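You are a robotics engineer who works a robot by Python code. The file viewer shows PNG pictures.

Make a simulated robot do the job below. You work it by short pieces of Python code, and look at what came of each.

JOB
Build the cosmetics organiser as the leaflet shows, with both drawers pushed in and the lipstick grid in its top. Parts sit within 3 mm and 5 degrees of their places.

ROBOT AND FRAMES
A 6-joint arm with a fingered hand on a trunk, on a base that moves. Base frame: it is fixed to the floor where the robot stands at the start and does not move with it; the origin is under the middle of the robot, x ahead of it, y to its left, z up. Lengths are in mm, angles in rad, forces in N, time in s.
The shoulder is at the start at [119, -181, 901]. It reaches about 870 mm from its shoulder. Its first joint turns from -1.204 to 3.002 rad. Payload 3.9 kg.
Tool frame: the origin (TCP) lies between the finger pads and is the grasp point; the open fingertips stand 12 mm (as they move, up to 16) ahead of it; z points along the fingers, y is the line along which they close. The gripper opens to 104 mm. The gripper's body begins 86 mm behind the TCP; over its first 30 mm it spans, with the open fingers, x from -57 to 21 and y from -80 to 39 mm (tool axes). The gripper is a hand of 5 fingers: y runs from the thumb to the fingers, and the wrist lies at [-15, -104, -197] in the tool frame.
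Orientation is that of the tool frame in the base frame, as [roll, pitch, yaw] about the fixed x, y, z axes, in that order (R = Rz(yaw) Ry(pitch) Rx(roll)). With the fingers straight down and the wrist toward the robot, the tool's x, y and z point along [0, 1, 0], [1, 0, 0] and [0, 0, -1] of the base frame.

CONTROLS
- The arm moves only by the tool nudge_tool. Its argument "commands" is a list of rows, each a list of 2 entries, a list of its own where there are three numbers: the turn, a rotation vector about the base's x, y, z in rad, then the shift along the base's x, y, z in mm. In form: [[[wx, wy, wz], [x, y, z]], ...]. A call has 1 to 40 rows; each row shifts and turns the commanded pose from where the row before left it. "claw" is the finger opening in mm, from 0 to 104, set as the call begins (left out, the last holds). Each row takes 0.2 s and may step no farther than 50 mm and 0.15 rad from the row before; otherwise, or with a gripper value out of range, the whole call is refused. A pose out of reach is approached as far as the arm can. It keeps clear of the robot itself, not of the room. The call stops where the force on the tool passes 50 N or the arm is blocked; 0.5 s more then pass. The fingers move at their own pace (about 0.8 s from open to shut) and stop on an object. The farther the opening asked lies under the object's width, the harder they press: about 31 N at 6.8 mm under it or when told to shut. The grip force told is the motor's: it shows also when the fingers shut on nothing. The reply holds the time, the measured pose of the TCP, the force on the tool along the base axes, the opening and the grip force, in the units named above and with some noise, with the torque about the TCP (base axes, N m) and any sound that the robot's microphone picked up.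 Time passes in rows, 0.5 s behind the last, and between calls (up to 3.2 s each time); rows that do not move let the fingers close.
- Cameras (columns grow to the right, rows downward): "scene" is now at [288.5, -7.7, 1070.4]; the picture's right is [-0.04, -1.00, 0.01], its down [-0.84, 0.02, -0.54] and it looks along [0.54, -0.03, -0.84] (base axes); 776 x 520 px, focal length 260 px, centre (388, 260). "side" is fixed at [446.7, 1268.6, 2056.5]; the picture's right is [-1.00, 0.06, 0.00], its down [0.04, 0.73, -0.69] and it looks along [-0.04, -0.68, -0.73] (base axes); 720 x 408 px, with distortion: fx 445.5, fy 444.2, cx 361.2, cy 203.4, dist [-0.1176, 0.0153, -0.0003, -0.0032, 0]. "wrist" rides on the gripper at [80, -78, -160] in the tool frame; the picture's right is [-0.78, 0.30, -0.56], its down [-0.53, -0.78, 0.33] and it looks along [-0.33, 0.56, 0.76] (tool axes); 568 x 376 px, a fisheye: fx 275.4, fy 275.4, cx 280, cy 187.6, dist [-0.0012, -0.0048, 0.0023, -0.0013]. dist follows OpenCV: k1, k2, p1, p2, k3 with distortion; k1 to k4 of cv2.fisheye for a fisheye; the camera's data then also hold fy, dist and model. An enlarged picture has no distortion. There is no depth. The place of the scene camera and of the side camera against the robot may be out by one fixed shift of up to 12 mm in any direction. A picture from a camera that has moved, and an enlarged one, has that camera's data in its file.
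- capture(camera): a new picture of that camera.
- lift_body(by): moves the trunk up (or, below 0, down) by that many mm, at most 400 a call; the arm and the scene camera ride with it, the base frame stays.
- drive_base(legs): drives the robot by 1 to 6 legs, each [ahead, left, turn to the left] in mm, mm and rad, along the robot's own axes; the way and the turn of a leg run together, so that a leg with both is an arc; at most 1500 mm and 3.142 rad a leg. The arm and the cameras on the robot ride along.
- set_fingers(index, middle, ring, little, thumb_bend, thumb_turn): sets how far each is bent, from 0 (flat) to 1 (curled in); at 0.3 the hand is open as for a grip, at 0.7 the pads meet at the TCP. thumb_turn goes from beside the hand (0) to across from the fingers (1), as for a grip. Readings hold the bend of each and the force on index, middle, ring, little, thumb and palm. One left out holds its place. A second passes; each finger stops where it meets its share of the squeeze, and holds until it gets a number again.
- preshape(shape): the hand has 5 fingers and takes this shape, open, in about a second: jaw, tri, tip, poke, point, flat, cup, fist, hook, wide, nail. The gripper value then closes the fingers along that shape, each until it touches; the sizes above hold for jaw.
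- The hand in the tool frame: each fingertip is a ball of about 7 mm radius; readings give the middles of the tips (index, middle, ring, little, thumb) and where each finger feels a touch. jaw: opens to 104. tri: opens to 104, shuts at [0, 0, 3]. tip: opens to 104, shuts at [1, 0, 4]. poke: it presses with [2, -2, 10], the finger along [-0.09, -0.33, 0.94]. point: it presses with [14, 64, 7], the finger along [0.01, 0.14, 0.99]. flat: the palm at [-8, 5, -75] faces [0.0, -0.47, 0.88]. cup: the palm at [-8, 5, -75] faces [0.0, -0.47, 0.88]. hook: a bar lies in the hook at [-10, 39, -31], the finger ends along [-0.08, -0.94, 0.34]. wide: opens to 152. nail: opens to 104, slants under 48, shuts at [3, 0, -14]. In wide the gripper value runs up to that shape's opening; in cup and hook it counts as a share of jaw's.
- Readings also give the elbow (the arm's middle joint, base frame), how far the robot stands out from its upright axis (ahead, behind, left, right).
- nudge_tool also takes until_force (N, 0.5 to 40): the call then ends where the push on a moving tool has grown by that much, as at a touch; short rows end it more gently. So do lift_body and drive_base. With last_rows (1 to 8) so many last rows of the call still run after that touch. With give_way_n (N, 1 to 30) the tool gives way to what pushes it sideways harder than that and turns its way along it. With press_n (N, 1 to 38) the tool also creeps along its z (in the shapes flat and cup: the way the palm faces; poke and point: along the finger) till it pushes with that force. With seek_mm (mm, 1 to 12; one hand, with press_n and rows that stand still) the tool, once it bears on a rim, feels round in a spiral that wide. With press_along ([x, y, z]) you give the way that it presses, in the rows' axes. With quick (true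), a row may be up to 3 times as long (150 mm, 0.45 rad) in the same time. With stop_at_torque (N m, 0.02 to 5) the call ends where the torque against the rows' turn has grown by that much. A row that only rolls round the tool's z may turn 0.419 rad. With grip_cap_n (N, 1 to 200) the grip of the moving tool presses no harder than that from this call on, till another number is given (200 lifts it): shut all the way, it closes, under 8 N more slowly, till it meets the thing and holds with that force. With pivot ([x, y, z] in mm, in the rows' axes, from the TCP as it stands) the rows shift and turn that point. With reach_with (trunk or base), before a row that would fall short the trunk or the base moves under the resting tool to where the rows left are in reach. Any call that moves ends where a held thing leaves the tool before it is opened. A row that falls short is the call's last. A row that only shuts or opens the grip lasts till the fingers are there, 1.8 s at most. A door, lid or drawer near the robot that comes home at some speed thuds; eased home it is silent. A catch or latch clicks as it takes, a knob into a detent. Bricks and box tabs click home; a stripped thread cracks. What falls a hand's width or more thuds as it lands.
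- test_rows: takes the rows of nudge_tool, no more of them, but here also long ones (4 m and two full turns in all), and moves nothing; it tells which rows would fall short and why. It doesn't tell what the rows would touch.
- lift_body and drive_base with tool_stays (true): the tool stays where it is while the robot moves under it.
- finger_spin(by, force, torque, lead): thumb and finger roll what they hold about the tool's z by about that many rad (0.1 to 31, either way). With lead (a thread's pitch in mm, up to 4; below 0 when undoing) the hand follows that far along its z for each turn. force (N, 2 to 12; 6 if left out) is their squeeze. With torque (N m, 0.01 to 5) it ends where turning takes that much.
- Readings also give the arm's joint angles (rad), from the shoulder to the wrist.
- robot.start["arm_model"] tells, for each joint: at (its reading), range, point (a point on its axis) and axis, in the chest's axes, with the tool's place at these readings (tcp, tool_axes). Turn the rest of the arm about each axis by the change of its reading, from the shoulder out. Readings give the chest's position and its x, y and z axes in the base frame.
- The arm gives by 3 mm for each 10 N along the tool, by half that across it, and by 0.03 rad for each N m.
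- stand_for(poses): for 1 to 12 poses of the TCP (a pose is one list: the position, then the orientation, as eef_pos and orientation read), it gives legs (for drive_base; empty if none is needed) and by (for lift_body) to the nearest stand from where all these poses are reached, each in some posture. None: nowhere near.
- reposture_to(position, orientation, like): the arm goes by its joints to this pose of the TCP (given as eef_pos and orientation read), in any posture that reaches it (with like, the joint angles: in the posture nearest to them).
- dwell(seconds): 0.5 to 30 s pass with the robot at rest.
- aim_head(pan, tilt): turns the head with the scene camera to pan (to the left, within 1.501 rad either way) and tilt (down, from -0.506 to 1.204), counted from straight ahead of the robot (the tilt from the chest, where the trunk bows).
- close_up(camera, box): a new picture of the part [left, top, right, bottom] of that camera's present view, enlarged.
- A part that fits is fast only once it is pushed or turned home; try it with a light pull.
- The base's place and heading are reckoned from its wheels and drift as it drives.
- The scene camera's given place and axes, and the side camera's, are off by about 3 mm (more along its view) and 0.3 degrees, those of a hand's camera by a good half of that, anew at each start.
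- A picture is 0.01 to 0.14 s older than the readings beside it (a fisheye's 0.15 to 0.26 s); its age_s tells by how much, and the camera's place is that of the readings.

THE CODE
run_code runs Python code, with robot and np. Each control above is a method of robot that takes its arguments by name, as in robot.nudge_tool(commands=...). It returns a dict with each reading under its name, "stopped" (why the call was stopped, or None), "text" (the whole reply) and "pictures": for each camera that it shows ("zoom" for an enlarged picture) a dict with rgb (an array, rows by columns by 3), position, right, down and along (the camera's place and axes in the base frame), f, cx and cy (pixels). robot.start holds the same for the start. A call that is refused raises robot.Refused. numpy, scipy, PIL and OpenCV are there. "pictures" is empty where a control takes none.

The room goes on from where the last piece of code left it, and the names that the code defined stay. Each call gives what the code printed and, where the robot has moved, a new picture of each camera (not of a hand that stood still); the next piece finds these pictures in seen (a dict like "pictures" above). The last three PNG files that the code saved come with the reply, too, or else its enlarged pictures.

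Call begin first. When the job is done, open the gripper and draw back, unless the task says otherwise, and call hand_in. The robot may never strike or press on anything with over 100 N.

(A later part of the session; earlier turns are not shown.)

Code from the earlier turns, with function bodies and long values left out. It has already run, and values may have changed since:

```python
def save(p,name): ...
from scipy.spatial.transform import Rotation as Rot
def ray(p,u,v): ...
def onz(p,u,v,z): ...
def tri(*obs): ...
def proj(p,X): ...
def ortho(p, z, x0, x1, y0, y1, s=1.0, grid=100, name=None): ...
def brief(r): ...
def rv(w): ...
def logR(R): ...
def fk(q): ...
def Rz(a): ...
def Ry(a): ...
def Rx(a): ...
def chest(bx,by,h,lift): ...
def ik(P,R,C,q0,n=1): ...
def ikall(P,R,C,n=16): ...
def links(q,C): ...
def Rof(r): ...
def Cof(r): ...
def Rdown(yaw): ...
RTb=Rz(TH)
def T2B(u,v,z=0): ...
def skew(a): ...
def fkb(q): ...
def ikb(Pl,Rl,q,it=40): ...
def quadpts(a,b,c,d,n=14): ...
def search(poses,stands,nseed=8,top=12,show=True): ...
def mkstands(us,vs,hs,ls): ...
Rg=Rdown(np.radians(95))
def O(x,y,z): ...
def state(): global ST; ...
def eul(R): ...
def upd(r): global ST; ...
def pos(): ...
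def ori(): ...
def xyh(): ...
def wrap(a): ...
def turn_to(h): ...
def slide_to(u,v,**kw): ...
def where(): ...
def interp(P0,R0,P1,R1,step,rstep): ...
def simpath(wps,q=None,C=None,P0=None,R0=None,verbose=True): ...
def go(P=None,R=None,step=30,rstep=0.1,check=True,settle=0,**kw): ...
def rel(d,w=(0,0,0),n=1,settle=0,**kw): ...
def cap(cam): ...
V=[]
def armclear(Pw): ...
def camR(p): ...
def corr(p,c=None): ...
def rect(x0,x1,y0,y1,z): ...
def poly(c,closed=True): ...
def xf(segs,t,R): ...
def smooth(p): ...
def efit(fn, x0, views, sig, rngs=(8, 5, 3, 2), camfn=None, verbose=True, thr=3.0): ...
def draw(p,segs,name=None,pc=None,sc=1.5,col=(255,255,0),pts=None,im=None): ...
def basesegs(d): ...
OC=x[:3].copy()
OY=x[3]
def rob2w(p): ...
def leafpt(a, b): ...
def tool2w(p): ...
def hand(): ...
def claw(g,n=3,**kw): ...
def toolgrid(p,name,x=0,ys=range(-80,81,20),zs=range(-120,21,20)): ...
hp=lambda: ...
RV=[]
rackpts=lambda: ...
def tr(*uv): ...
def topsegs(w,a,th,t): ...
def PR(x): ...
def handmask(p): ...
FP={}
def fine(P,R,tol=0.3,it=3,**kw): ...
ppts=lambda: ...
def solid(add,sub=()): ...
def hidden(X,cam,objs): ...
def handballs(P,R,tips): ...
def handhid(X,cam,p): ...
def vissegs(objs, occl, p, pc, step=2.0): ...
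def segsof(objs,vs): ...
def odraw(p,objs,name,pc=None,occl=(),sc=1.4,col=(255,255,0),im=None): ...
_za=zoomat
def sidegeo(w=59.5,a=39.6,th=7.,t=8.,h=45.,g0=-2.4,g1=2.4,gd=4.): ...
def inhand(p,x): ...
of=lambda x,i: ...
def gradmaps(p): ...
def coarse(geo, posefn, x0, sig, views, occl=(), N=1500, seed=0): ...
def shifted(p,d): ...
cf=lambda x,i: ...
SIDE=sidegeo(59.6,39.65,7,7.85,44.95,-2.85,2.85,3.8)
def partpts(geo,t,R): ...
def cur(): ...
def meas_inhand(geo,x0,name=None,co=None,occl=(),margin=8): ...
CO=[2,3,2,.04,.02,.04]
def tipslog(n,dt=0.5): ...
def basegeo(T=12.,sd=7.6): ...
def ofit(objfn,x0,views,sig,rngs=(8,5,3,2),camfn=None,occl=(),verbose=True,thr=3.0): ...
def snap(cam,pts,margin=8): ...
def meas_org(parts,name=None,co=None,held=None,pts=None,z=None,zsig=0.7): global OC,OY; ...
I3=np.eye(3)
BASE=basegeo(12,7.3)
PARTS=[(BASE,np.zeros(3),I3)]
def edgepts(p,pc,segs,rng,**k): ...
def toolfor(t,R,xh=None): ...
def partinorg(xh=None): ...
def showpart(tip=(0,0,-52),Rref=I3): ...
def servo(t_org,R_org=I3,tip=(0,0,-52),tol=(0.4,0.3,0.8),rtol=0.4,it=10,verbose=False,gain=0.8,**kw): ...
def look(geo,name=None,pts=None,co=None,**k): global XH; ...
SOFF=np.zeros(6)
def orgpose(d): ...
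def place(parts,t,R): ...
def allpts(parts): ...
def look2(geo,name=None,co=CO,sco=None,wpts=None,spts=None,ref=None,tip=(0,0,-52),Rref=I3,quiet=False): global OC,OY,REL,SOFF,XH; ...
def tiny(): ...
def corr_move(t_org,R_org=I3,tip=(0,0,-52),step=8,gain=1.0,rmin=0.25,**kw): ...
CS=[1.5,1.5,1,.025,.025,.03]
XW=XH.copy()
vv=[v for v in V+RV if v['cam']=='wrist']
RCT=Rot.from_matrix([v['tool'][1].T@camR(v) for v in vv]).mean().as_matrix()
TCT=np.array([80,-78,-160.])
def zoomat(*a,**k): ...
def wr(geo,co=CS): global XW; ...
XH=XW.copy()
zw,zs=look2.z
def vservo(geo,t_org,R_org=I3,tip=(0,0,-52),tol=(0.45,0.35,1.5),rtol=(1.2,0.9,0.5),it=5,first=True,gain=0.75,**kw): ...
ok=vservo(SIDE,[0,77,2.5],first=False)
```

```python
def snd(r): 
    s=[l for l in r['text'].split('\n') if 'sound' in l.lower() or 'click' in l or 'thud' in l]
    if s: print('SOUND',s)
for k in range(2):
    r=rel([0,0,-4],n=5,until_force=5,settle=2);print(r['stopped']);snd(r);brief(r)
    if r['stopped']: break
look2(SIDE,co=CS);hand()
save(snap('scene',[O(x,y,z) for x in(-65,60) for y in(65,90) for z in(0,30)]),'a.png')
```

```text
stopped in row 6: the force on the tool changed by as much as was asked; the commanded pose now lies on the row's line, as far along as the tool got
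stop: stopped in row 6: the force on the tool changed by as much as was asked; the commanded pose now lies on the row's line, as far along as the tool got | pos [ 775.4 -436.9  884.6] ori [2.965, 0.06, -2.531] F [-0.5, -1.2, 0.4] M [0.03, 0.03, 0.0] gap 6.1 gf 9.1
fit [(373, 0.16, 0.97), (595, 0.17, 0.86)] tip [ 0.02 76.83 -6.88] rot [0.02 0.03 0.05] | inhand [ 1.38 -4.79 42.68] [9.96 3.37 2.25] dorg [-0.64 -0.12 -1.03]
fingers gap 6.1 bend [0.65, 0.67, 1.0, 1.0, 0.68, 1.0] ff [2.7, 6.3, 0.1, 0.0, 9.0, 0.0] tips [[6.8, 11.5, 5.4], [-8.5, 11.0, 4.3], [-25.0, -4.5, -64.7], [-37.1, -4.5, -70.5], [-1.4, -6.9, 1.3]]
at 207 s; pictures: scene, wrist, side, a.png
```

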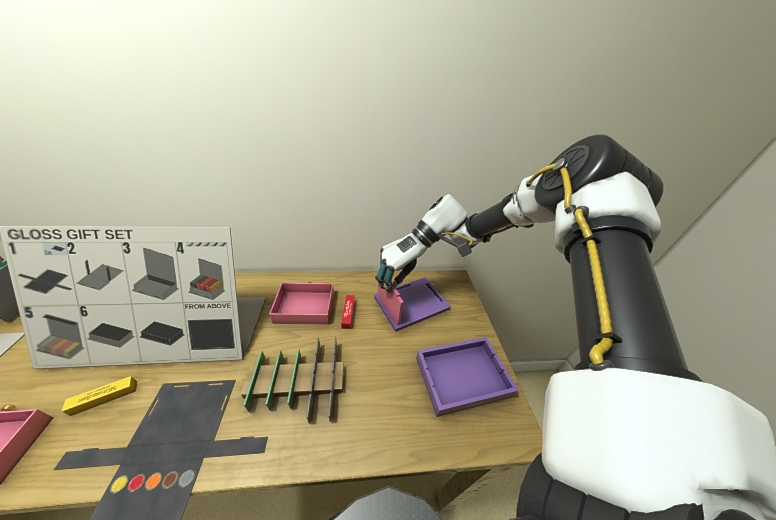

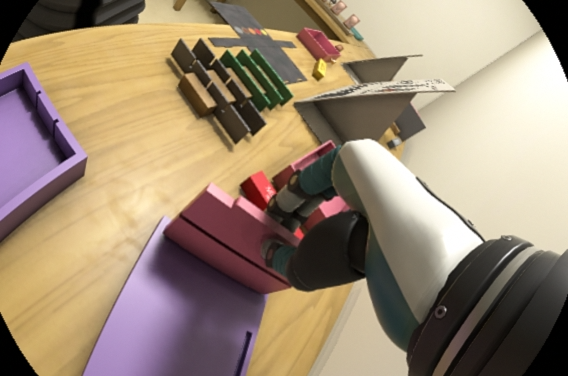

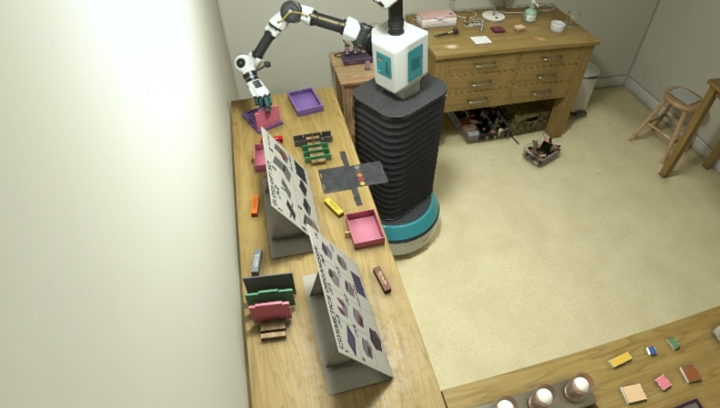

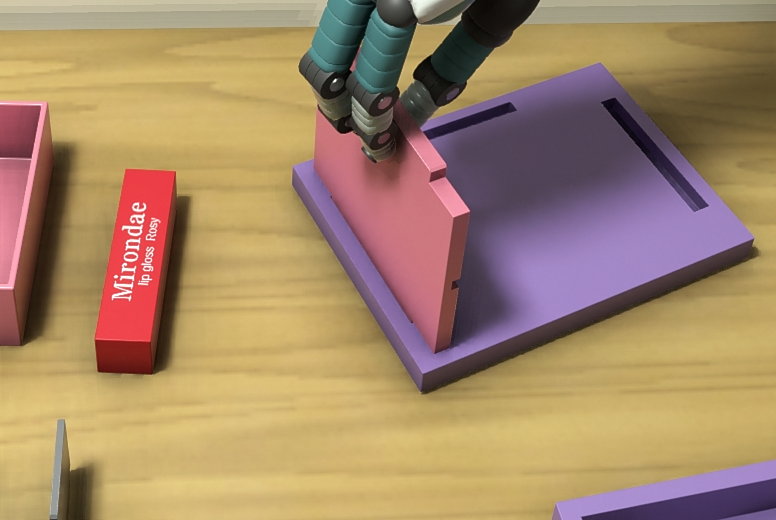

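```python
upd(robot.set_fingers(index=0.56,middle=0.56,thumb_bend=0.56));hand();brief(ST)
rel([0,0,60],n=6,until_force=3,settle=1);brief(ST)
def fitpart(geo,t0,R0,name=None,others=None,co=None):
    # pose of a standing part relative to the organiser, from both cameras
    global OC,OY,SOFF
    others=PARTS if others is None else others
    W=place(others+[(geo,np.array(t0,float),R0)],OC,Rz(OY))
    zw=snap('wrist',allpts(W),margin=6);zs=snap('scene',allpts(W),margin=4)
    def objs(x,i): return place(others+[(geo,t0+x[:3],rv(x[3:6])@R0)],*orgpose(x[6+6*i:12+6*i]))
    x=ofit(objs,np.r_[np.zeros(12),SOFF],[zw,zs],[1.5,1.5,1.5,.03,.03,.03, 2,2,1,.004,.004,.01, 2,2,2,.005,.005,.01],rngs=(8,6,4,3,2,2))
    print('dev',x[:3],np.degrees(x[3:6]),'dorg',x[6:9],np.degrees(x[11]))
    if name: odraw(zw,objs(x,0),name[0]+'.png',sc=1.0);odraw(zs,objs(x,1),name[1]+'.png',sc=1.0)
    OC=OC+x[6:9];OY=OY+x[11];SOFF=x[12:18]-np.r_[x[6:9],0,0,x[11]]
    return x[:6]
go(O(10,50,190),Rdown(OY+np.pi/2),settle=2)
fitpart(SIDE,np.array([0,77,45.]),I3,'ab');
```

```text
fingers gap 33.2 bend [0.58, 0.59, 1.0, 1.0, 0.58, 1.0] ff [0.0, 0.0, 0.1, 0.1, 0.1, 0.1] tips [[5.1, 20.6, 4.6], [-9.1, 21.4, 3.9], [-25.0, -4.5, -64.7], [-37.1, -4.5, -70.5], [-5.8, -24.4, 1.9]]
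stop: None | pos [ 775.7 -436.7  884.3] ori [2.965, 0.06, -2.531] F [0.1, -0.2, 0.9] M [-0.01, -0.01, 0.0] gap 33.2 gf 0.1
stop: None | pos [ 775.2 -434.9  942.5] ori [2.968, 0.061, -2.53] F [0.4, 0.5, -0.4] M [-0.03, 0.03, -0.02] gap 37.0 gf 0.0
fit [(370, 0.14, 0.98), (647, 0.15, 0.92)] dev [ 0.16 -0.16 -0.49] [-0.16  0.22  0.11] dorg [-0.26 -1.77  1.81] -0.10841758576509253
at 212 s; pictures: scene, wrist, side, a.png, b.png
```

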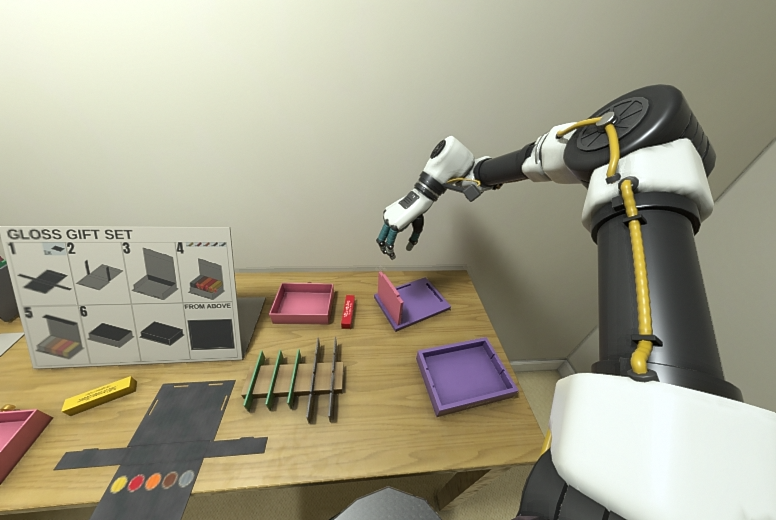

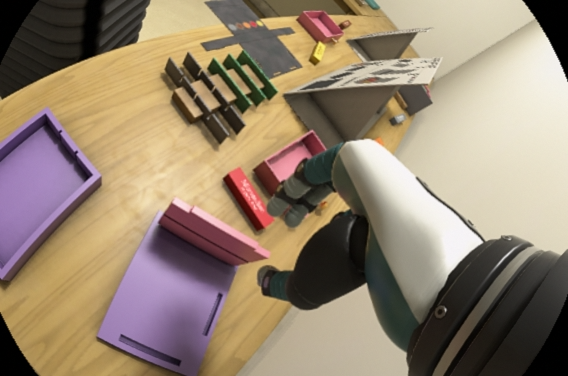

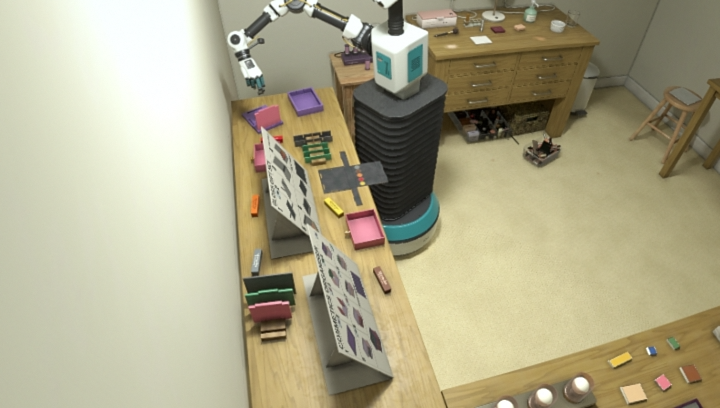

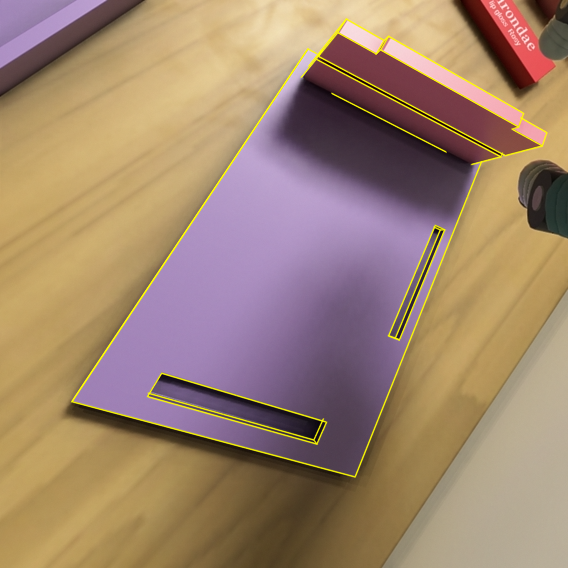

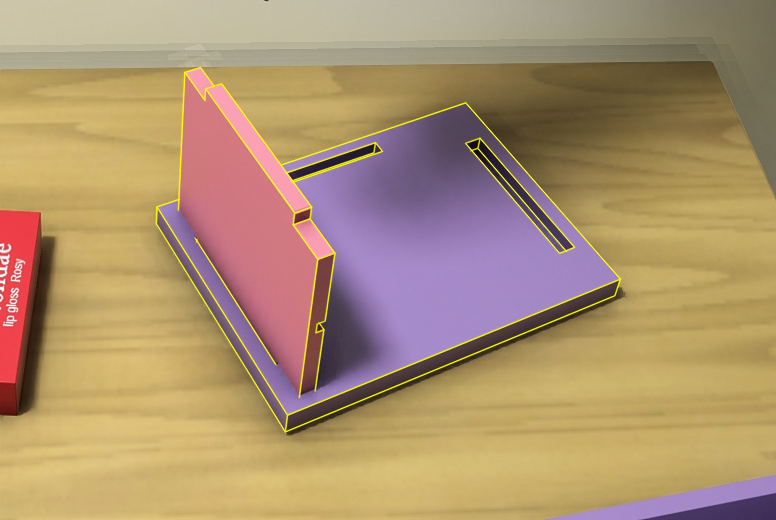

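```python
PARTS=[(BASE,np.zeros(3),I3),(SIDE,np.array([0,77,44.95]),I3)]
b=T2B(100.3,293.7);PREL=Rz(-np.radians(70.1))@(T2B(750,495,1200)-b)
def travelpose():
    go(rob2w(PREL),Rdown(xyh()[2]+np.radians(25.6)))
def to_rack(v):
    slide_to(-100,(RTb.T@np.r_[xyh()[:2],0])[1]);slide_to(-100,v);turn_to(np.radians(70));slide_to(40,v);slide_to(100,v);where()
go(pos()+[0,0,100]);travelpose()
upd(robot.preshape(shape='tri'));claw(24)
to_rack(250)
def backgeo(w=72.4,a=29.7,th=7.,t=5.85,h=44.95): return solid([(-w,w,-t/2,t/2,-h,h),(-a,a,-t/2,t/2,-h-th,h+th)])
BACK=backgeo()
def shelfgeo(w=76.3,t=4.4,h=56.): return solid([(-w,w,-t/2,t/2,-h,h)])
SHELF=shelfgeo()
RC=FP['p2'][:3]-[0,0,52];RY=FP['p2'][3]
RACK={'p2':(SIDE,np.zeros(3),I3),'g':(BACK,np.array([0,-44.8,0]),I3),'s':(SHELF,np.array([0,-93.6,4]),I3)}
def meas_rack(keys,name=None,co=[10,10,1,0.015]):
    global RC,RY
    parts=[RACK[k] for k in keys];z=snap('wrist',allpts(place(parts,RC,Rz(RY))),margin=14)
    f=lambda x,i:place(parts,x[:3],Rz(x[3]))
    x0=np.r_[RC,RY]
    if co is not None:
        E=np.concatenate([xf(g[0],t,R) for g,t,R in parts]);B=np.concatenate([g[1]+t for g,t,R in parts])
        x0,s=coarse((E,B),lambda x,i:(x[:3],Rz(x[3])),x0,co,[z],N=3000);x0[2]=RC[2];print('coarse',round(s,2))
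    x=ofit(f,x0,[z],[2,2,0.7,.02],rngs=(6,4,3,2,2));print('rack',RTb.T@x[:3],np.degrees(x[3]),'delta',x[:3]-RC)
    RC=x[:3].copy();RY=x[3]
    if name: odraw(z,f(x,0),name,sc=1)
    return z
go(T2B(770,450,1020),Rg,settle=2);where()
meas_rack(['p2','g','s'],'a.png');
```

```text
robot uv [101.51 251.49] hd 70.7 lift 212.0 q [-0.11  2.21  1.13 -0.42  1.19  2.26] tcp uv [ 747.08  448.79 1199.9 ] elbow uv [ 540.92  126.7  1337.8 ]
robot uv [101.2  251.45] hd 70.7 lift 212.0 q [-0.27  1.97  1.31 -0.58  0.85  2.2 ] tcp uv [ 772.53  450.29 1019.6 ] elbow uv [ 580.98  109.17 1254.3 ]
coarse 0.78
fit [(369, 0.12, 0.87)] rack [764.14 455.73 836.59] 5.6012338247432 delta [ 0.88 -1.02 -0.42]
at 234 s; pictures: scene, wrist, side, a.png
```

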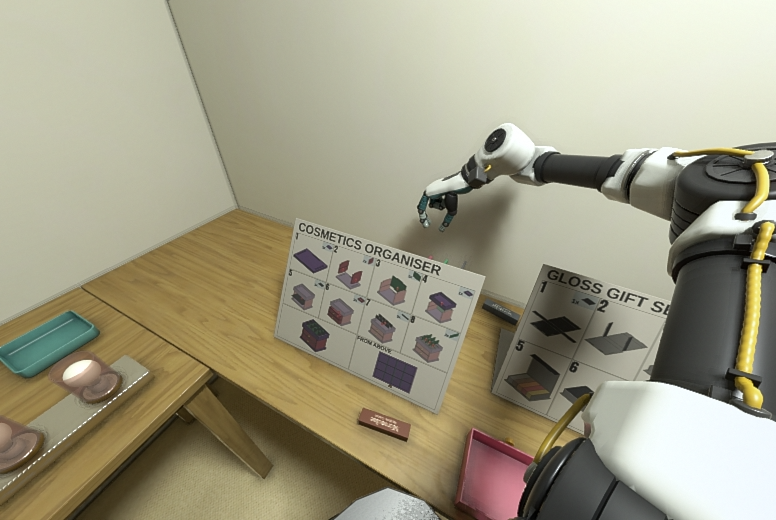

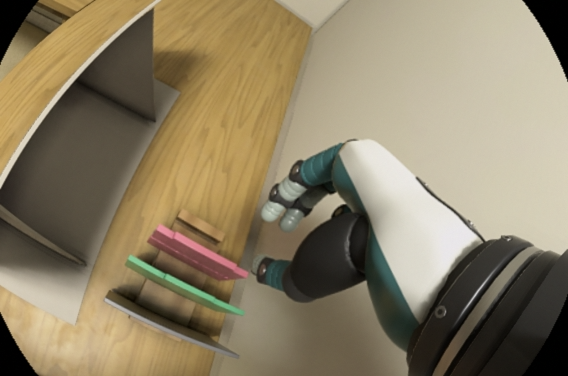

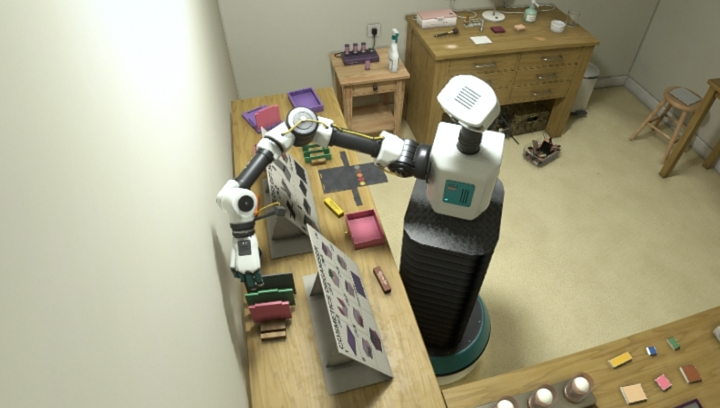

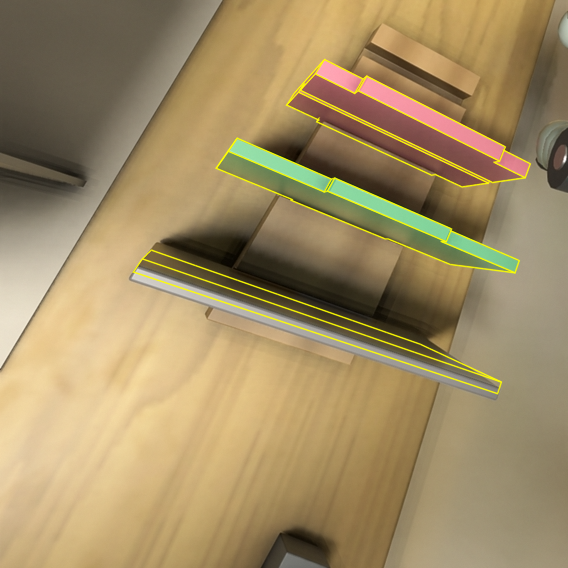

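```python
def pick_approach(top,yaw,depth=18,yoff=1.5):
    Rp=Rdown(yaw+np.pi/2);top=np.array(top)+Rp[:,1]*yoff
    go(top+[0,0,60],Rp);go(top+[0,0,22],Rp,settle=2)
    go(top+[0,0,-depth],Rp,step=6,until_force=3,settle=2);brief(ST);print('err',pos()-(top+[0,0,-depth]))
    return not ST['stopped']
if pick_approach(RC+[0,0,52],RY):
    upd(robot.nudge_tool(commands=[[[0,0,0],[0,0,0]]],grip_cap_n=14))
    upd(robot.set_fingers(index=0.78,middle=0.78,thumb_bend=0.78));hand();brief(ST)
    upd(robot.dwell(seconds=1));hand()
    XW=np.array([0,-2,34,0,0,0.]);wr(SIDE,CO)
tiny()
```

```text
stop: None | pos [672.7 583.1 871.5] ori [-3.139, 0.003, -3.044] F [-0.3, -0.4, 0.1] M [0.0, -0.03, 0.02] gap 22.1 gf 0.0
err [-0.55  0.11  0.91]
fingers gap 3.7 bend [0.68, 0.68, 0.95, 0.96, 0.68, 1.0] ff [5.5, 5.8, 0.0, 0.1, 11.4, 0.0] tips [[5.6, 11.7, 1.9], [-11.6, 11.6, 1.1], [-24.9, -6.7, -55.1], [-36.1, -7.6, -62.0], [1.8, -5.9, 0.7]]
stop: None | pos [672.5 582.9 871.1] ori [-3.139, 0.003, -3.043] F [-0.8, -0.5, 0.3] M [-0.03, -0.01, 0.09] gap 3.7 gf 11.4
fingers gap 3.7 bend [0.68, 0.68, 0.95, 0.96, 0.68, 1.0] ff [5.5, 5.7, 0.1, 0.1, 11.5, 0.0] tips [[5.6, 11.7, 1.9], [-11.6, 11.6, 1.1], [-24.9, -6.7, -55.1], [-36.1, -7.6, -62.0], [1.8, -5.9, 0.7]]
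240.9 [-1.45  3.25 34.05] [ 2.16 -0.17  0.28] [(233, 0.25, 0.93)] [ 5.5  5.7 11.5]
at 241 s; pictures: scene, wrist, side, t.png
```

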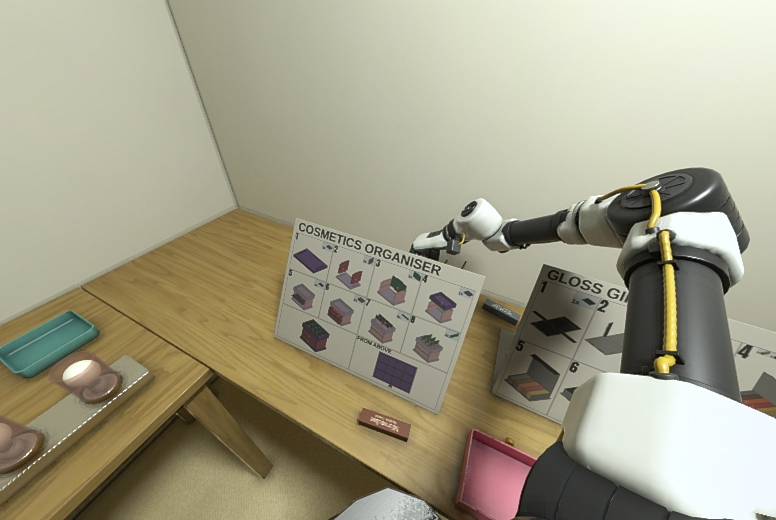

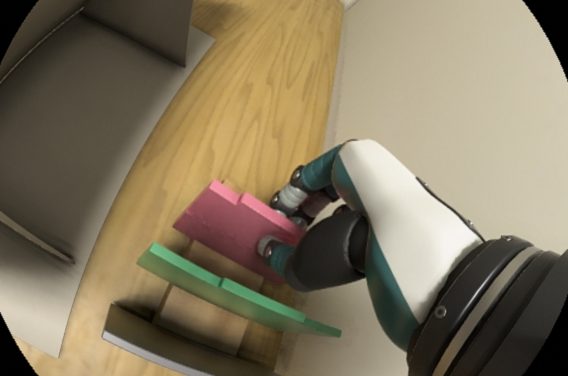

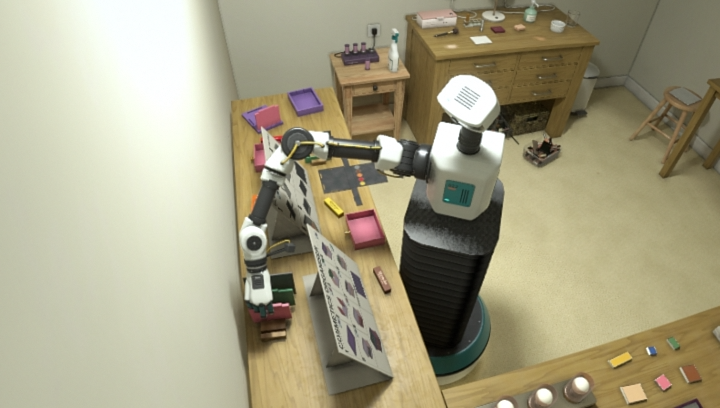

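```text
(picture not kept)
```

```python
for i in range(2):
    rel([0,0,14],n=4,until_force=6,settle=2);brief(ST)
wr(SIDE,CO)
go(pos()+[0,0,100],step=12,until_force=6);brief(ST)
travelpose();wr(SIDE,CS);hand();where()
# check the half turn of the hand at the build stand
b=T2B(90,-500)
for hd in(40,):
    Cb=chest(b[0],b[1],np.radians(hd),212);P0=b+Rz(np.radians(hd))@PREL;R0=Rdown(np.radians(hd+25.6))
    for mid in [T2B(620,-560,1100),T2B(650,-620,1080),T2B(600,-500,1100)]:
        simpath([(mid,Rdown(np.radians(125))),(mid,Rdown(np.radians(215))),(O(-20,-60,230),Rdown(OY-np.pi/2)),(O(0,-77,85),Rdown(OY-np.pi/2))],C=Cb,P0=P0,R0=R0)
tiny()
```

```text
stop: None | pos [673.6 583.  886. ] ori [-3.139, 0.005, -3.043] F [0.5, -1.1, 0.4] M [-0.03, 0.0, 0.04] gap 3.8 gf 11.5
stop: None | pos [673.6 583.8 898.4] ori [-3.139, 0.003, -3.044] F [-0.5, -0.1, -1.9] M [-0.03, 0.02, -0.03] gap 3.8 gf 11.0
243.6 [-1.38  0.95 32.32] [ 2.83 -2.18  7.32] [(241, 0.17, 0.98)] [ 6.9  4.3 11.1]
stop: None | pos [ 674.1  584.1 1000.4] ori [-3.139, 0.003, -3.044] F [-0.1, 0.5, -1.0] M [0.01, 0.01, 0.0] gap 3.8 gf 11.2
250.1 [-1.55  1.25 32.83] [ 2.71 -2.17  7.68] [(245, 0.06, 1.0)] [ 6.8  4.1 11. ]
fingers gap 3.8 bend [0.68, 0.7, 0.95, 0.96, 0.68, 1.0] ff [6.8, 4.1, 0.1, 0.1, 11.0, 0.0] tips [[5.6, 11.7, 1.9], [-11.2, 11.2, 0.9], [-24.9, -6.7, -55.1], [-36.1, -7.6, -62.0], [2.6, -5.5, 1.1]]
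robot uv [101.2  251.45] hd 70.7 lift 212.0 q [-0.14  2.24  1.13 -0.39  1.17  2.25] tcp uv [ 748.02  457.56 1199.1 ] elbow uv [ 544.31  132.7  1340.6 ]
sim fails at [ 707.82 -443.83 1100.  ] e [0.03] [-0.5   2.57  1.27 -0.22  1.82  0.4 ]
sim fails at [ 747.79 -497.71 1080.  ] e [0.01] [-0.56  2.57  1.17 -0.54  1.9  -0.14]
sim fails at [ 677.71 -388.21 1100.  ] e [0.02] [-0.43  2.57  1.47  0.01  1.52  0.87]
at 250 s; pictures: scene, wrist, side, t.png
```

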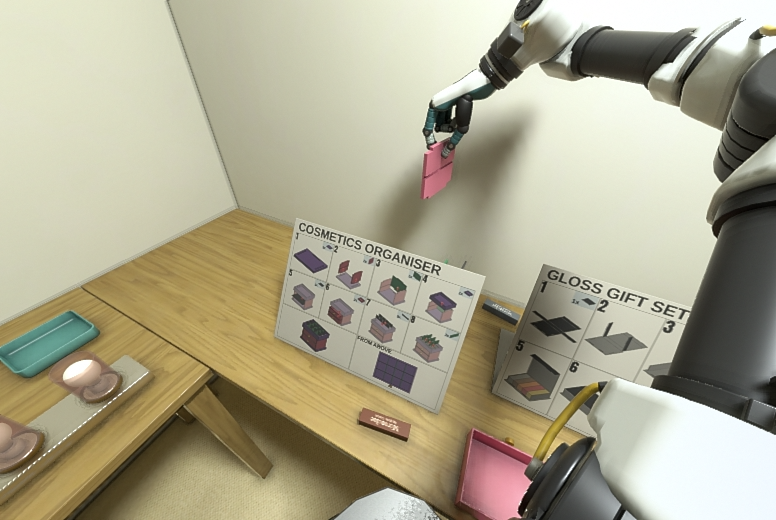

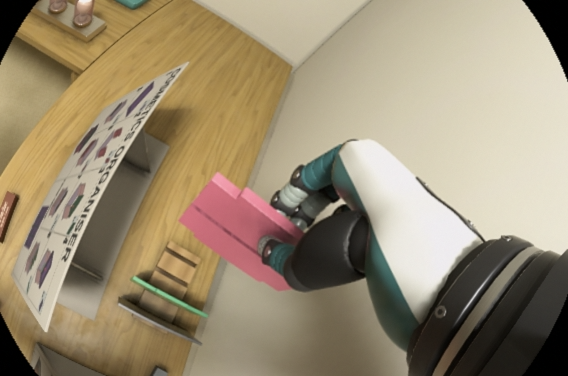

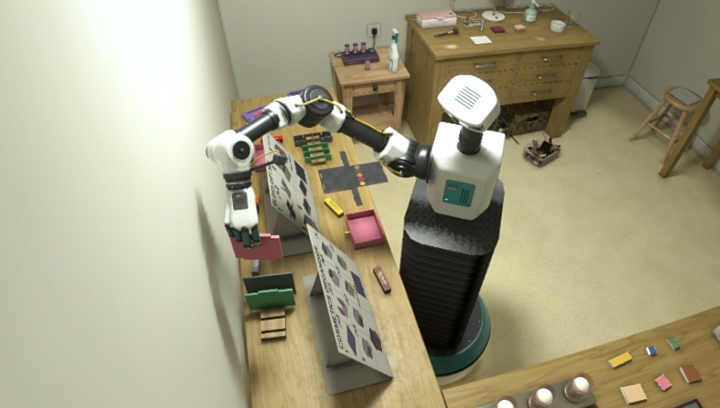

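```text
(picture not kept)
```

```python
WR=np.array([-15,-104,-197.])
def yaw_about_wrist(P0,R0,dyaw,Wend=None,n=None):
    W0=P0+R0@WR;W1=W0 if Wend is None else np.array(Wend);n=n or int(np.ceil(abs(dyaw)/0.3));out=[]
    for k in range(1,n+1):
        R=Rz(dyaw*k/n)@R0;out.append((W0+(W1-W0)*k/n-R@WR,R))
    return out
for hd,v in[(40,-500),(48,-500),(55,-500),(45,-450)]:
    b=T2B(90,v);Cb=chest(b[0],b[1],np.radians(hd),212);P0=b+Rz(np.radians(hd))@PREL;R0=Rdown(np.radians(hd+25.6))
    dy=wrap(OY-np.pi/2-np.radians(hd+25.6))%(2*np.pi)
    w=yaw_about_wrist(P0,R0,dy);Rf=Rdown(OY-np.pi/2)
    print(hd,v,RTb.T@w[-1][0]);simpath(w+[(O(0,-77,230),Rf),(O(0,-77,80),Rf)],C=Cb,P0=P0,R0=R0)
```

```text
40 -500 [ 761.08 -835.85 1200.  ]
sim fails at [ 725.33 -583.62 1200.  ] e [0.07] [-0.16  2.24  1.09 -0.38  2.01  0.88]
48 -500 [ 789.31 -747.64 1200.  ]
sim fails at [ 735.67 -500.58 1200.  ] e [0.03] [-0.16  2.23  1.1  -0.36  2.01  0.93]
55 -500 [ 803.72 -667.87 1200.  ]
sim fails at [ 733.73 -428.71 1200.  ] e [0.01] [-0.16  2.23  1.11 -0.35  2.01  0.97]
45 -450 [ 780.17 -731.17 1200.  ]
sim fails at [ 724.53 -482.66 1200.  ] e [0.05] [-0.16  2.23  1.1  -0.36  2.01  0.91]
at 250 s; pictures: none, as the robot has not moved
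```

```python
for hd,v in[(40,-500),(48,-500),(55,-500)]:
    b=T2B(-100,v);Cb=chest(b[0],b[1],np.radians(hd),212);P0=b+Rz(np.radians(hd))@PREL;R0=Rdown(np.radians(hd+25.6))
    dy=wrap(OY-np.pi/2-np.radians(hd+25.6))%(2*np.pi);P1=P0-[0,0,180]
    w=yaw_about_wrist(P1,R0,dy);Rf=Rdown(OY-np.pi/2)
    print(hd,v,RTb.T@w[-1][0]);ok,q=simpath([(P1,R0)]+w,C=Cb,P0=P0,R0=R0)
    if ok:
        b2=T2B(90,v);Cb2=chest(b2[0],b2[1],np.radians(hd),212)
        simpath([(O(0,-77,220),Rf),(O(0,-77,80),Rf)],C=Cb2,P0=w[-1][0]+b2-b,R0=Rf,q=q)
```

```text
40 -500 [ 571.08 -835.85 1020.  ]
sim ok mar 0.02 sg 0.20 clr 367 [-0.24  2.1   1.28 -1.63  1.34 -1.56]
sim ok mar 0.12 sg 0.27 clr 182 [-0.76  2.45  1.4  -1.38  0.99 -1.09]
48 -500 [ 599.31 -747.64 1020.  ]
sim ok mar 0.02 sg 0.20 clr 339 [-0.24  2.1   1.28 -1.63  1.42 -1.45]
sim ok mar 0.43 sg 0.25 clr 165 [-0.57  2.14  1.49 -1.65  1.17 -1.04]
55 -500 [ 613.72 -667.87 1020.  ]
sim ok mar 0.02 sg 0.20 clr 324 [-0.24  2.09  1.28 -1.62  1.49 -1.36]
sim fails at [ 856.92 -563.35 1015.34] e [0.1] [ 0.25  1.7   1.58 -2.06  1.91 -1.32]
at 250 s; pictures: none, as the robot has not moved
```

```python
def gopath(wps,step=25,rstep=0.08,**kw):
    ok,_=simpath(wps)
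    if not ok: raise Exception('path not ok')
    P0,R0=pos(),ori();rows=[]
    for P1,R1 in wps:
        n,w,d=interp(P0,R0,P1,R1,step,rstep);rows+=[[(w/n).tolist(),(d/n).tolist()]]*n;P0,R0=np.array(P1,float),R1
    while rows:
        r=upd(robot.nudge_tool(commands=rows[:40],**kw));rows=rows[40:]
        if r['stopped']: print('STOPPED:',r['stopped']);break
def from_rack(hd,v=-500):
    slide_to(-100,(RTb.T@np.r_[xyh()[:2],0])[1]);turn_to(np.radians(hd));slide_to(-100,v);where()
from_rack(46)
P1=pos()-[0,0,215];R0=ori();dy=wrap(OY-np.pi/2-np.arctan2(R0[1,1],R0[0,1]))%(2*np.pi)
w=yaw_about_wrist(P1,R0,dy)
gopath([(P1,R0)]+w+[(w[-1][0]+[-10,45,40],w[-1][1])]);where();wr(SIDE,CS)
slide_to(90,-500);where()
upd(robot.aim_head(pan=-0.7,tilt=0.6));tiny()
```

```text
robot uv [-103.18 -495.31] hd 45.4 lift 212.0 q [-0.14  2.24  1.13 -0.39  1.17  2.25] tcp uv [ 567.35 -582.06 1200.4 ] elbow uv [ 244.97 -786.39 1342.1 ]
sim ok mar 0.09 sg 0.19 clr 353 [-0.34  2.24  1.3  -1.5   1.36 -1.41]
robot uv [-103.12 -495.01] hd 45.4 lift 212.0 q [-0.32  2.23  1.33 -1.51  1.37 -1.39] tcp uv [ 582.11 -725.2  1024.  ] elbow uv [ 272.52 -769.51 1323.2 ]
274.5 [-1.72  1.51 33.12] [ 2.3  -2.54  8.85] [(244, 0.05, 1.0)] [ 6.9  4.2 11. ]
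robot uv [  88.52 -502.91] hd 45.4 lift 212.0 q [-0.32  2.23  1.32 -1.51  1.38 -1.39] tcp uv [ 773.58 -732.36 1025.  ] elbow uv [ 463.44 -778.   1319.4 ]
at 278 s; pictures: scene, wrist, side, t.png
```

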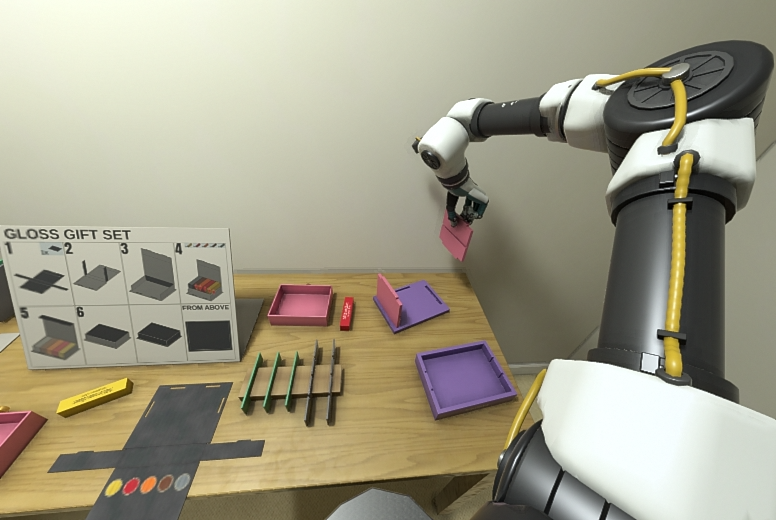

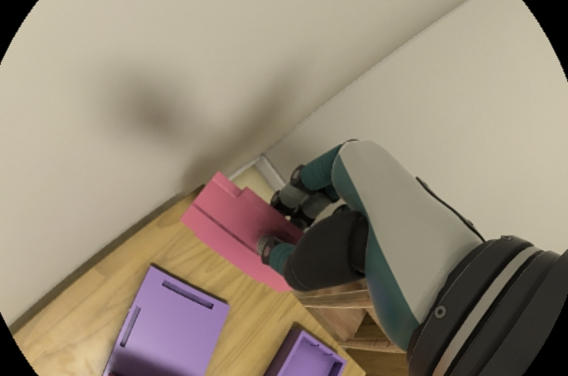

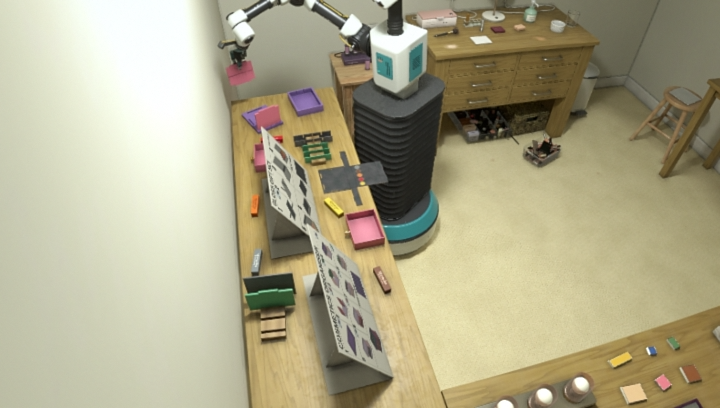

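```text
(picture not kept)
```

```python
def merge(parts):
    E=np.concatenate([xf(g[0],t,R) for g,t,R in parts]);B=np.concatenate([np.sort(xf(g[1],t,R),axis=1) for g,t,R in parts]);return E,B
def locate(held=None,name=None,co=[8,8,0.5,0.015],sco=[5,5,3,.003,.003,.008]):
    global OC,OY,SOFF,ORGGEO
    ORGGEO=merge(PARTS);W=place(PARTS,OC,Rz(OY))
    zw=snap('wrist',allpts(W),margin=14);zs=snap('scene',allpts(W),margin=8)
    oc=[(held,*inhand(zw,XH))] if held else []
    x0,s=coarse(ORGGEO,lambda x,i:(x[:3],Rz(x[3])),np.r_[OC,OY],co,[zw],occl=oc,N=2500);x0[2]=OC[2]
    x=ofit(lambda x,i:place(PARTS,x[:3],Rz(x[3])),x0,[zw],[2,2,0.7,.02],rngs=(6,4,3,2),occl=oc)
    print('coarse %.2f'%s,'org',x[:3],np.degrees(x[3]).round(2),'delta',x[:3]-OC);OC=x[:3].copy();OY=x[3]
    oc2=[(g,t+SOFF[:3],R) for g,t,R in oc]
    d,s=coarse(ORGGEO,lambda x,i:orgpose(x),SOFF,sco,[zs],occl=oc2,N=2500)
    SOFF=ofit(lambda x,i:place(PARTS,*orgpose(x)),d,[zs],[2,2,2,.005,.005,.01],rngs=(6,4,3,2),occl=oc2);print('coarse %.2f'%s,'SOFF',SOFF[:3],np.degrees(SOFF[3:]))
    if name: odraw(zw,place(PARTS,OC,Rz(OY)),name[0]+'.png',sc=1,occl=oc);odraw(zs,place(PARTS,*orgpose(SOFF)),name[1]+'.png',sc=1,occl=oc2)
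XH=XW.copy();locate(SIDE)
R180=Rz(np.pi)
P,R=toolfor(O(0,-77,52+60),Rz(OY)@R180);go(P,R,step=15,settle=2);where()
P,R=toolfor(O(0,-77,52+14),Rz(OY)@R180);go(P,R,step=12,settle=2,until_force=3);where()
look2(SIDE,'ab',Rref=R180);
```

```text
fit [(370, 0.36, 0.85)] coarse 0.62 org [ 809.69 -500.29  796.74] 32.86 delta [-5.31 -1.53  1.41]
fit [(670, 0.2, 0.89)] coarse 0.85 SOFF [-1.67  1.34  9.72] [ 0.23 -0.33  0.13]
robot uv [  88.4  -502.99] hd 45.4 lift 212.0 q [-0.36  2.16  1.63 -1.75  1.24 -1.13] tcp uv [ 738.96 -702.39  941.7 ] elbow uv [ 466.53 -792.76 1299.6 ]
robot uv [  88.4  -502.99] hd 45.4 lift 212.0 q [-0.51  2.2   1.61 -1.75  1.13 -1.03] tcp uv [ 740.07 -699.54  895.4 ] elbow uv [ 485.7  -766.38 1292.7 ]
fit [(344, 0.13, 0.98), (806, 0.2, 0.91)] tip [  0.96 -73.8   14.69] rot [0.06 0.11 0.02] | inhand [-1.44  0.71 31.61] [ 2.21 -2.55  8.87] dorg [-0.59 -0.81 -0.77]
at 282 s; pictures: scene, wrist, side, a.png, b.png
```

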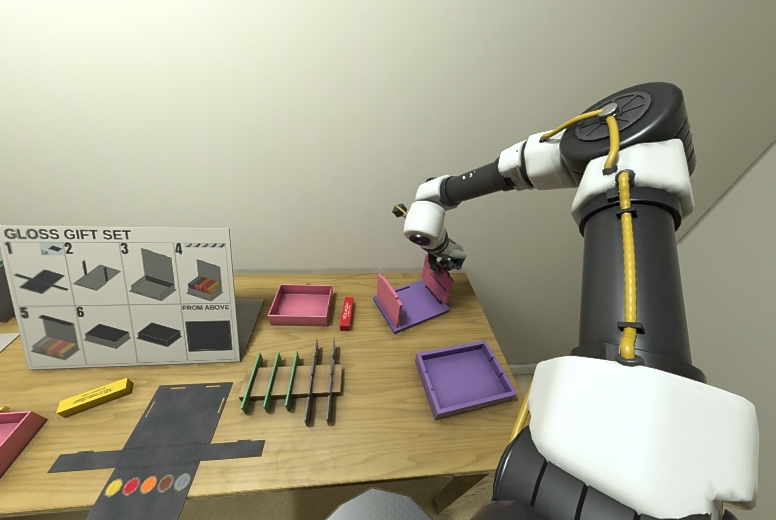

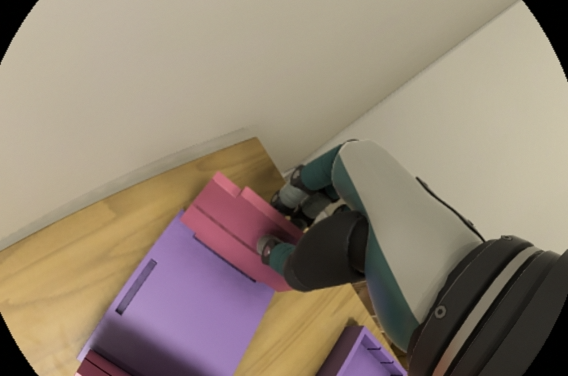

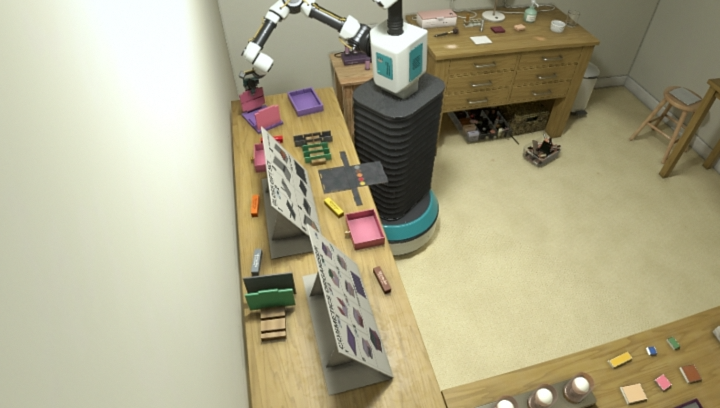

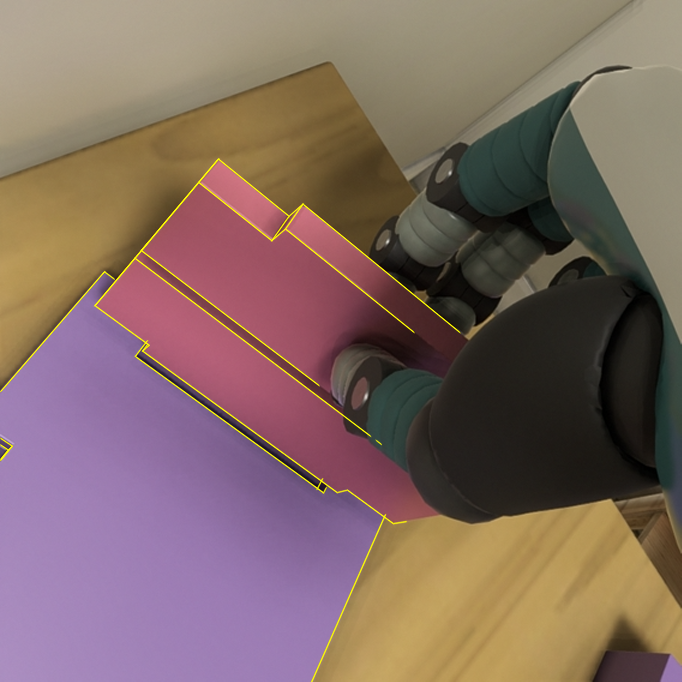

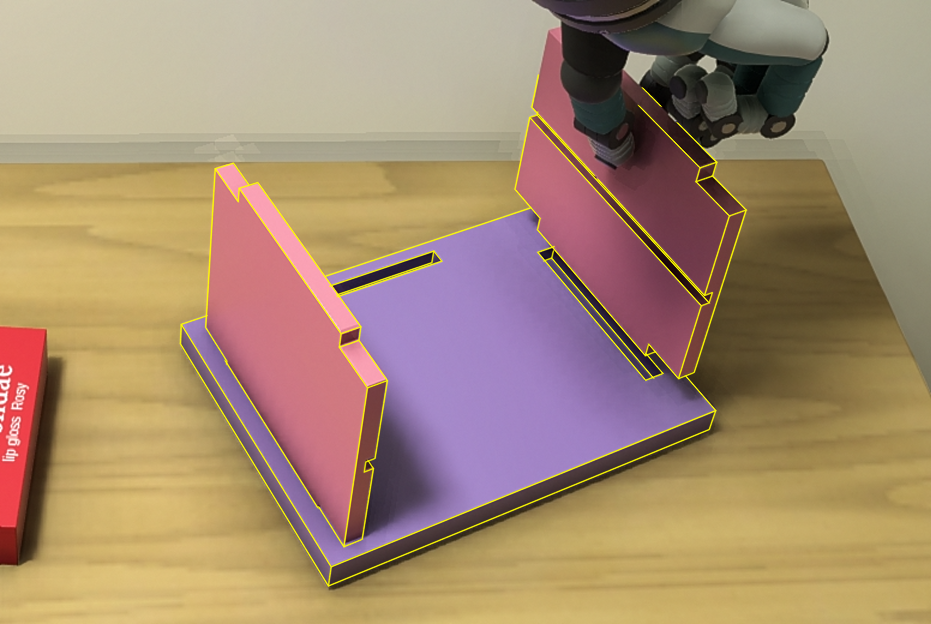

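```python
ok=vservo(SIDE,[0,-77,3],R180,first=False,it=7);print(ok)
if ok:
    r=rel([0,0,-8],n=5,until_force=2.5,settle=1);print(r['stopped'])
    tp,w=look2(SIDE,co=CS,Rref=R180);brief(ST)
    if tp[2]<-3:
        r=rel([0,0,-5],n=5,until_force=5,settle=2);print(r['stopped']);snd(r)
        look2(SIDE,co=CS,Rref=R180);brief(ST)
save(look2.z[1],'a.png')
```

```text
err [ 0.96  3.2  11.69] [0.06 0.11 0.02] [(344, 0.13, 0.98), (806, 0.2, 0.91)]
  err [ 0.55 -1.24 -1.08] [0.18 0.1  0.1 ] [(313, 0.08, 0.98), (794, 0.19, 0.9)]
  err [ 0.46 -0.1  -0.47] [0.19 0.12 0.06] [(235, 0.08, 0.98), (774, 0.19, 0.89)]
  err [-0.44  0.67  1.18] [0.08 0.05 0.03] [(262, 0.1, 0.97), (792, 0.19, 0.89)]
  err [-1.08  0.13  0.23] [0.24 0.15 0.05] [(339, 0.13, 0.99), (791, 0.23, 0.88)]
  err [-0.46  0.43  1.13] [ 0.08  0.15 -0.02] [(292, 0.12, 0.94), (787, 0.21, 0.89)]
  err [-0.36  0.38 -0.21] [ 0.08  0.18 -0.05] [(261, 0.1, 0.99), (723, 0.22, 0.88)]
  err [0.36 0.2  0.62] [ 0.15  0.05 -0.03] [(335, 0.13, 0.94), (800, 0.24, 0.89)]
True
None
fit [(294, 0.07, 0.99), (751, 0.21, 0.89)] tip [  0.36 -77.76  -5.1 ] rot [-0.03  0.21  0.01] | inhand [-1.74  0.94 32.13] [ 2.23 -2.61  8.9 ] dorg [-0.08 -0.54  0.65]
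stop: None | pos [ 850.6 -563.5  876.2] ori [3.1, -0.042, 0.728] F [-0.2, -0.5, -1.2] M [-0.02, 0.02, 0.03] gap 3.8 gf 11.1
stopped in row 7: the force on the tool changed by as much as was asked; the commanded pose now lies on the row's line, as far along as the tool got
fit [(279, 0.1, 0.99), (744, 0.21, 0.88)] tip [  0.33 -78.02  -7.22] rot [-0.24  0.13 -0.13] | inhand [-1.64  0.91 31.55] [ 1.89 -2.73  9.04] dorg [-1.43  0.88 -0.61]
stop: stopped in row 7: the force on the tool changed by as much as was asked; the commanded pose now lies on the row's line, as far along as the tool got | pos [ 851.2 -565.   872.5] ori [3.1, -0.042, 0.728] F [-1.1, -0.2, 0.9] M [0.03, -0.01, 0.02] gap 4.1 gf 11.5
at 290 s; pictures: scene, wrist, side, a.png
```

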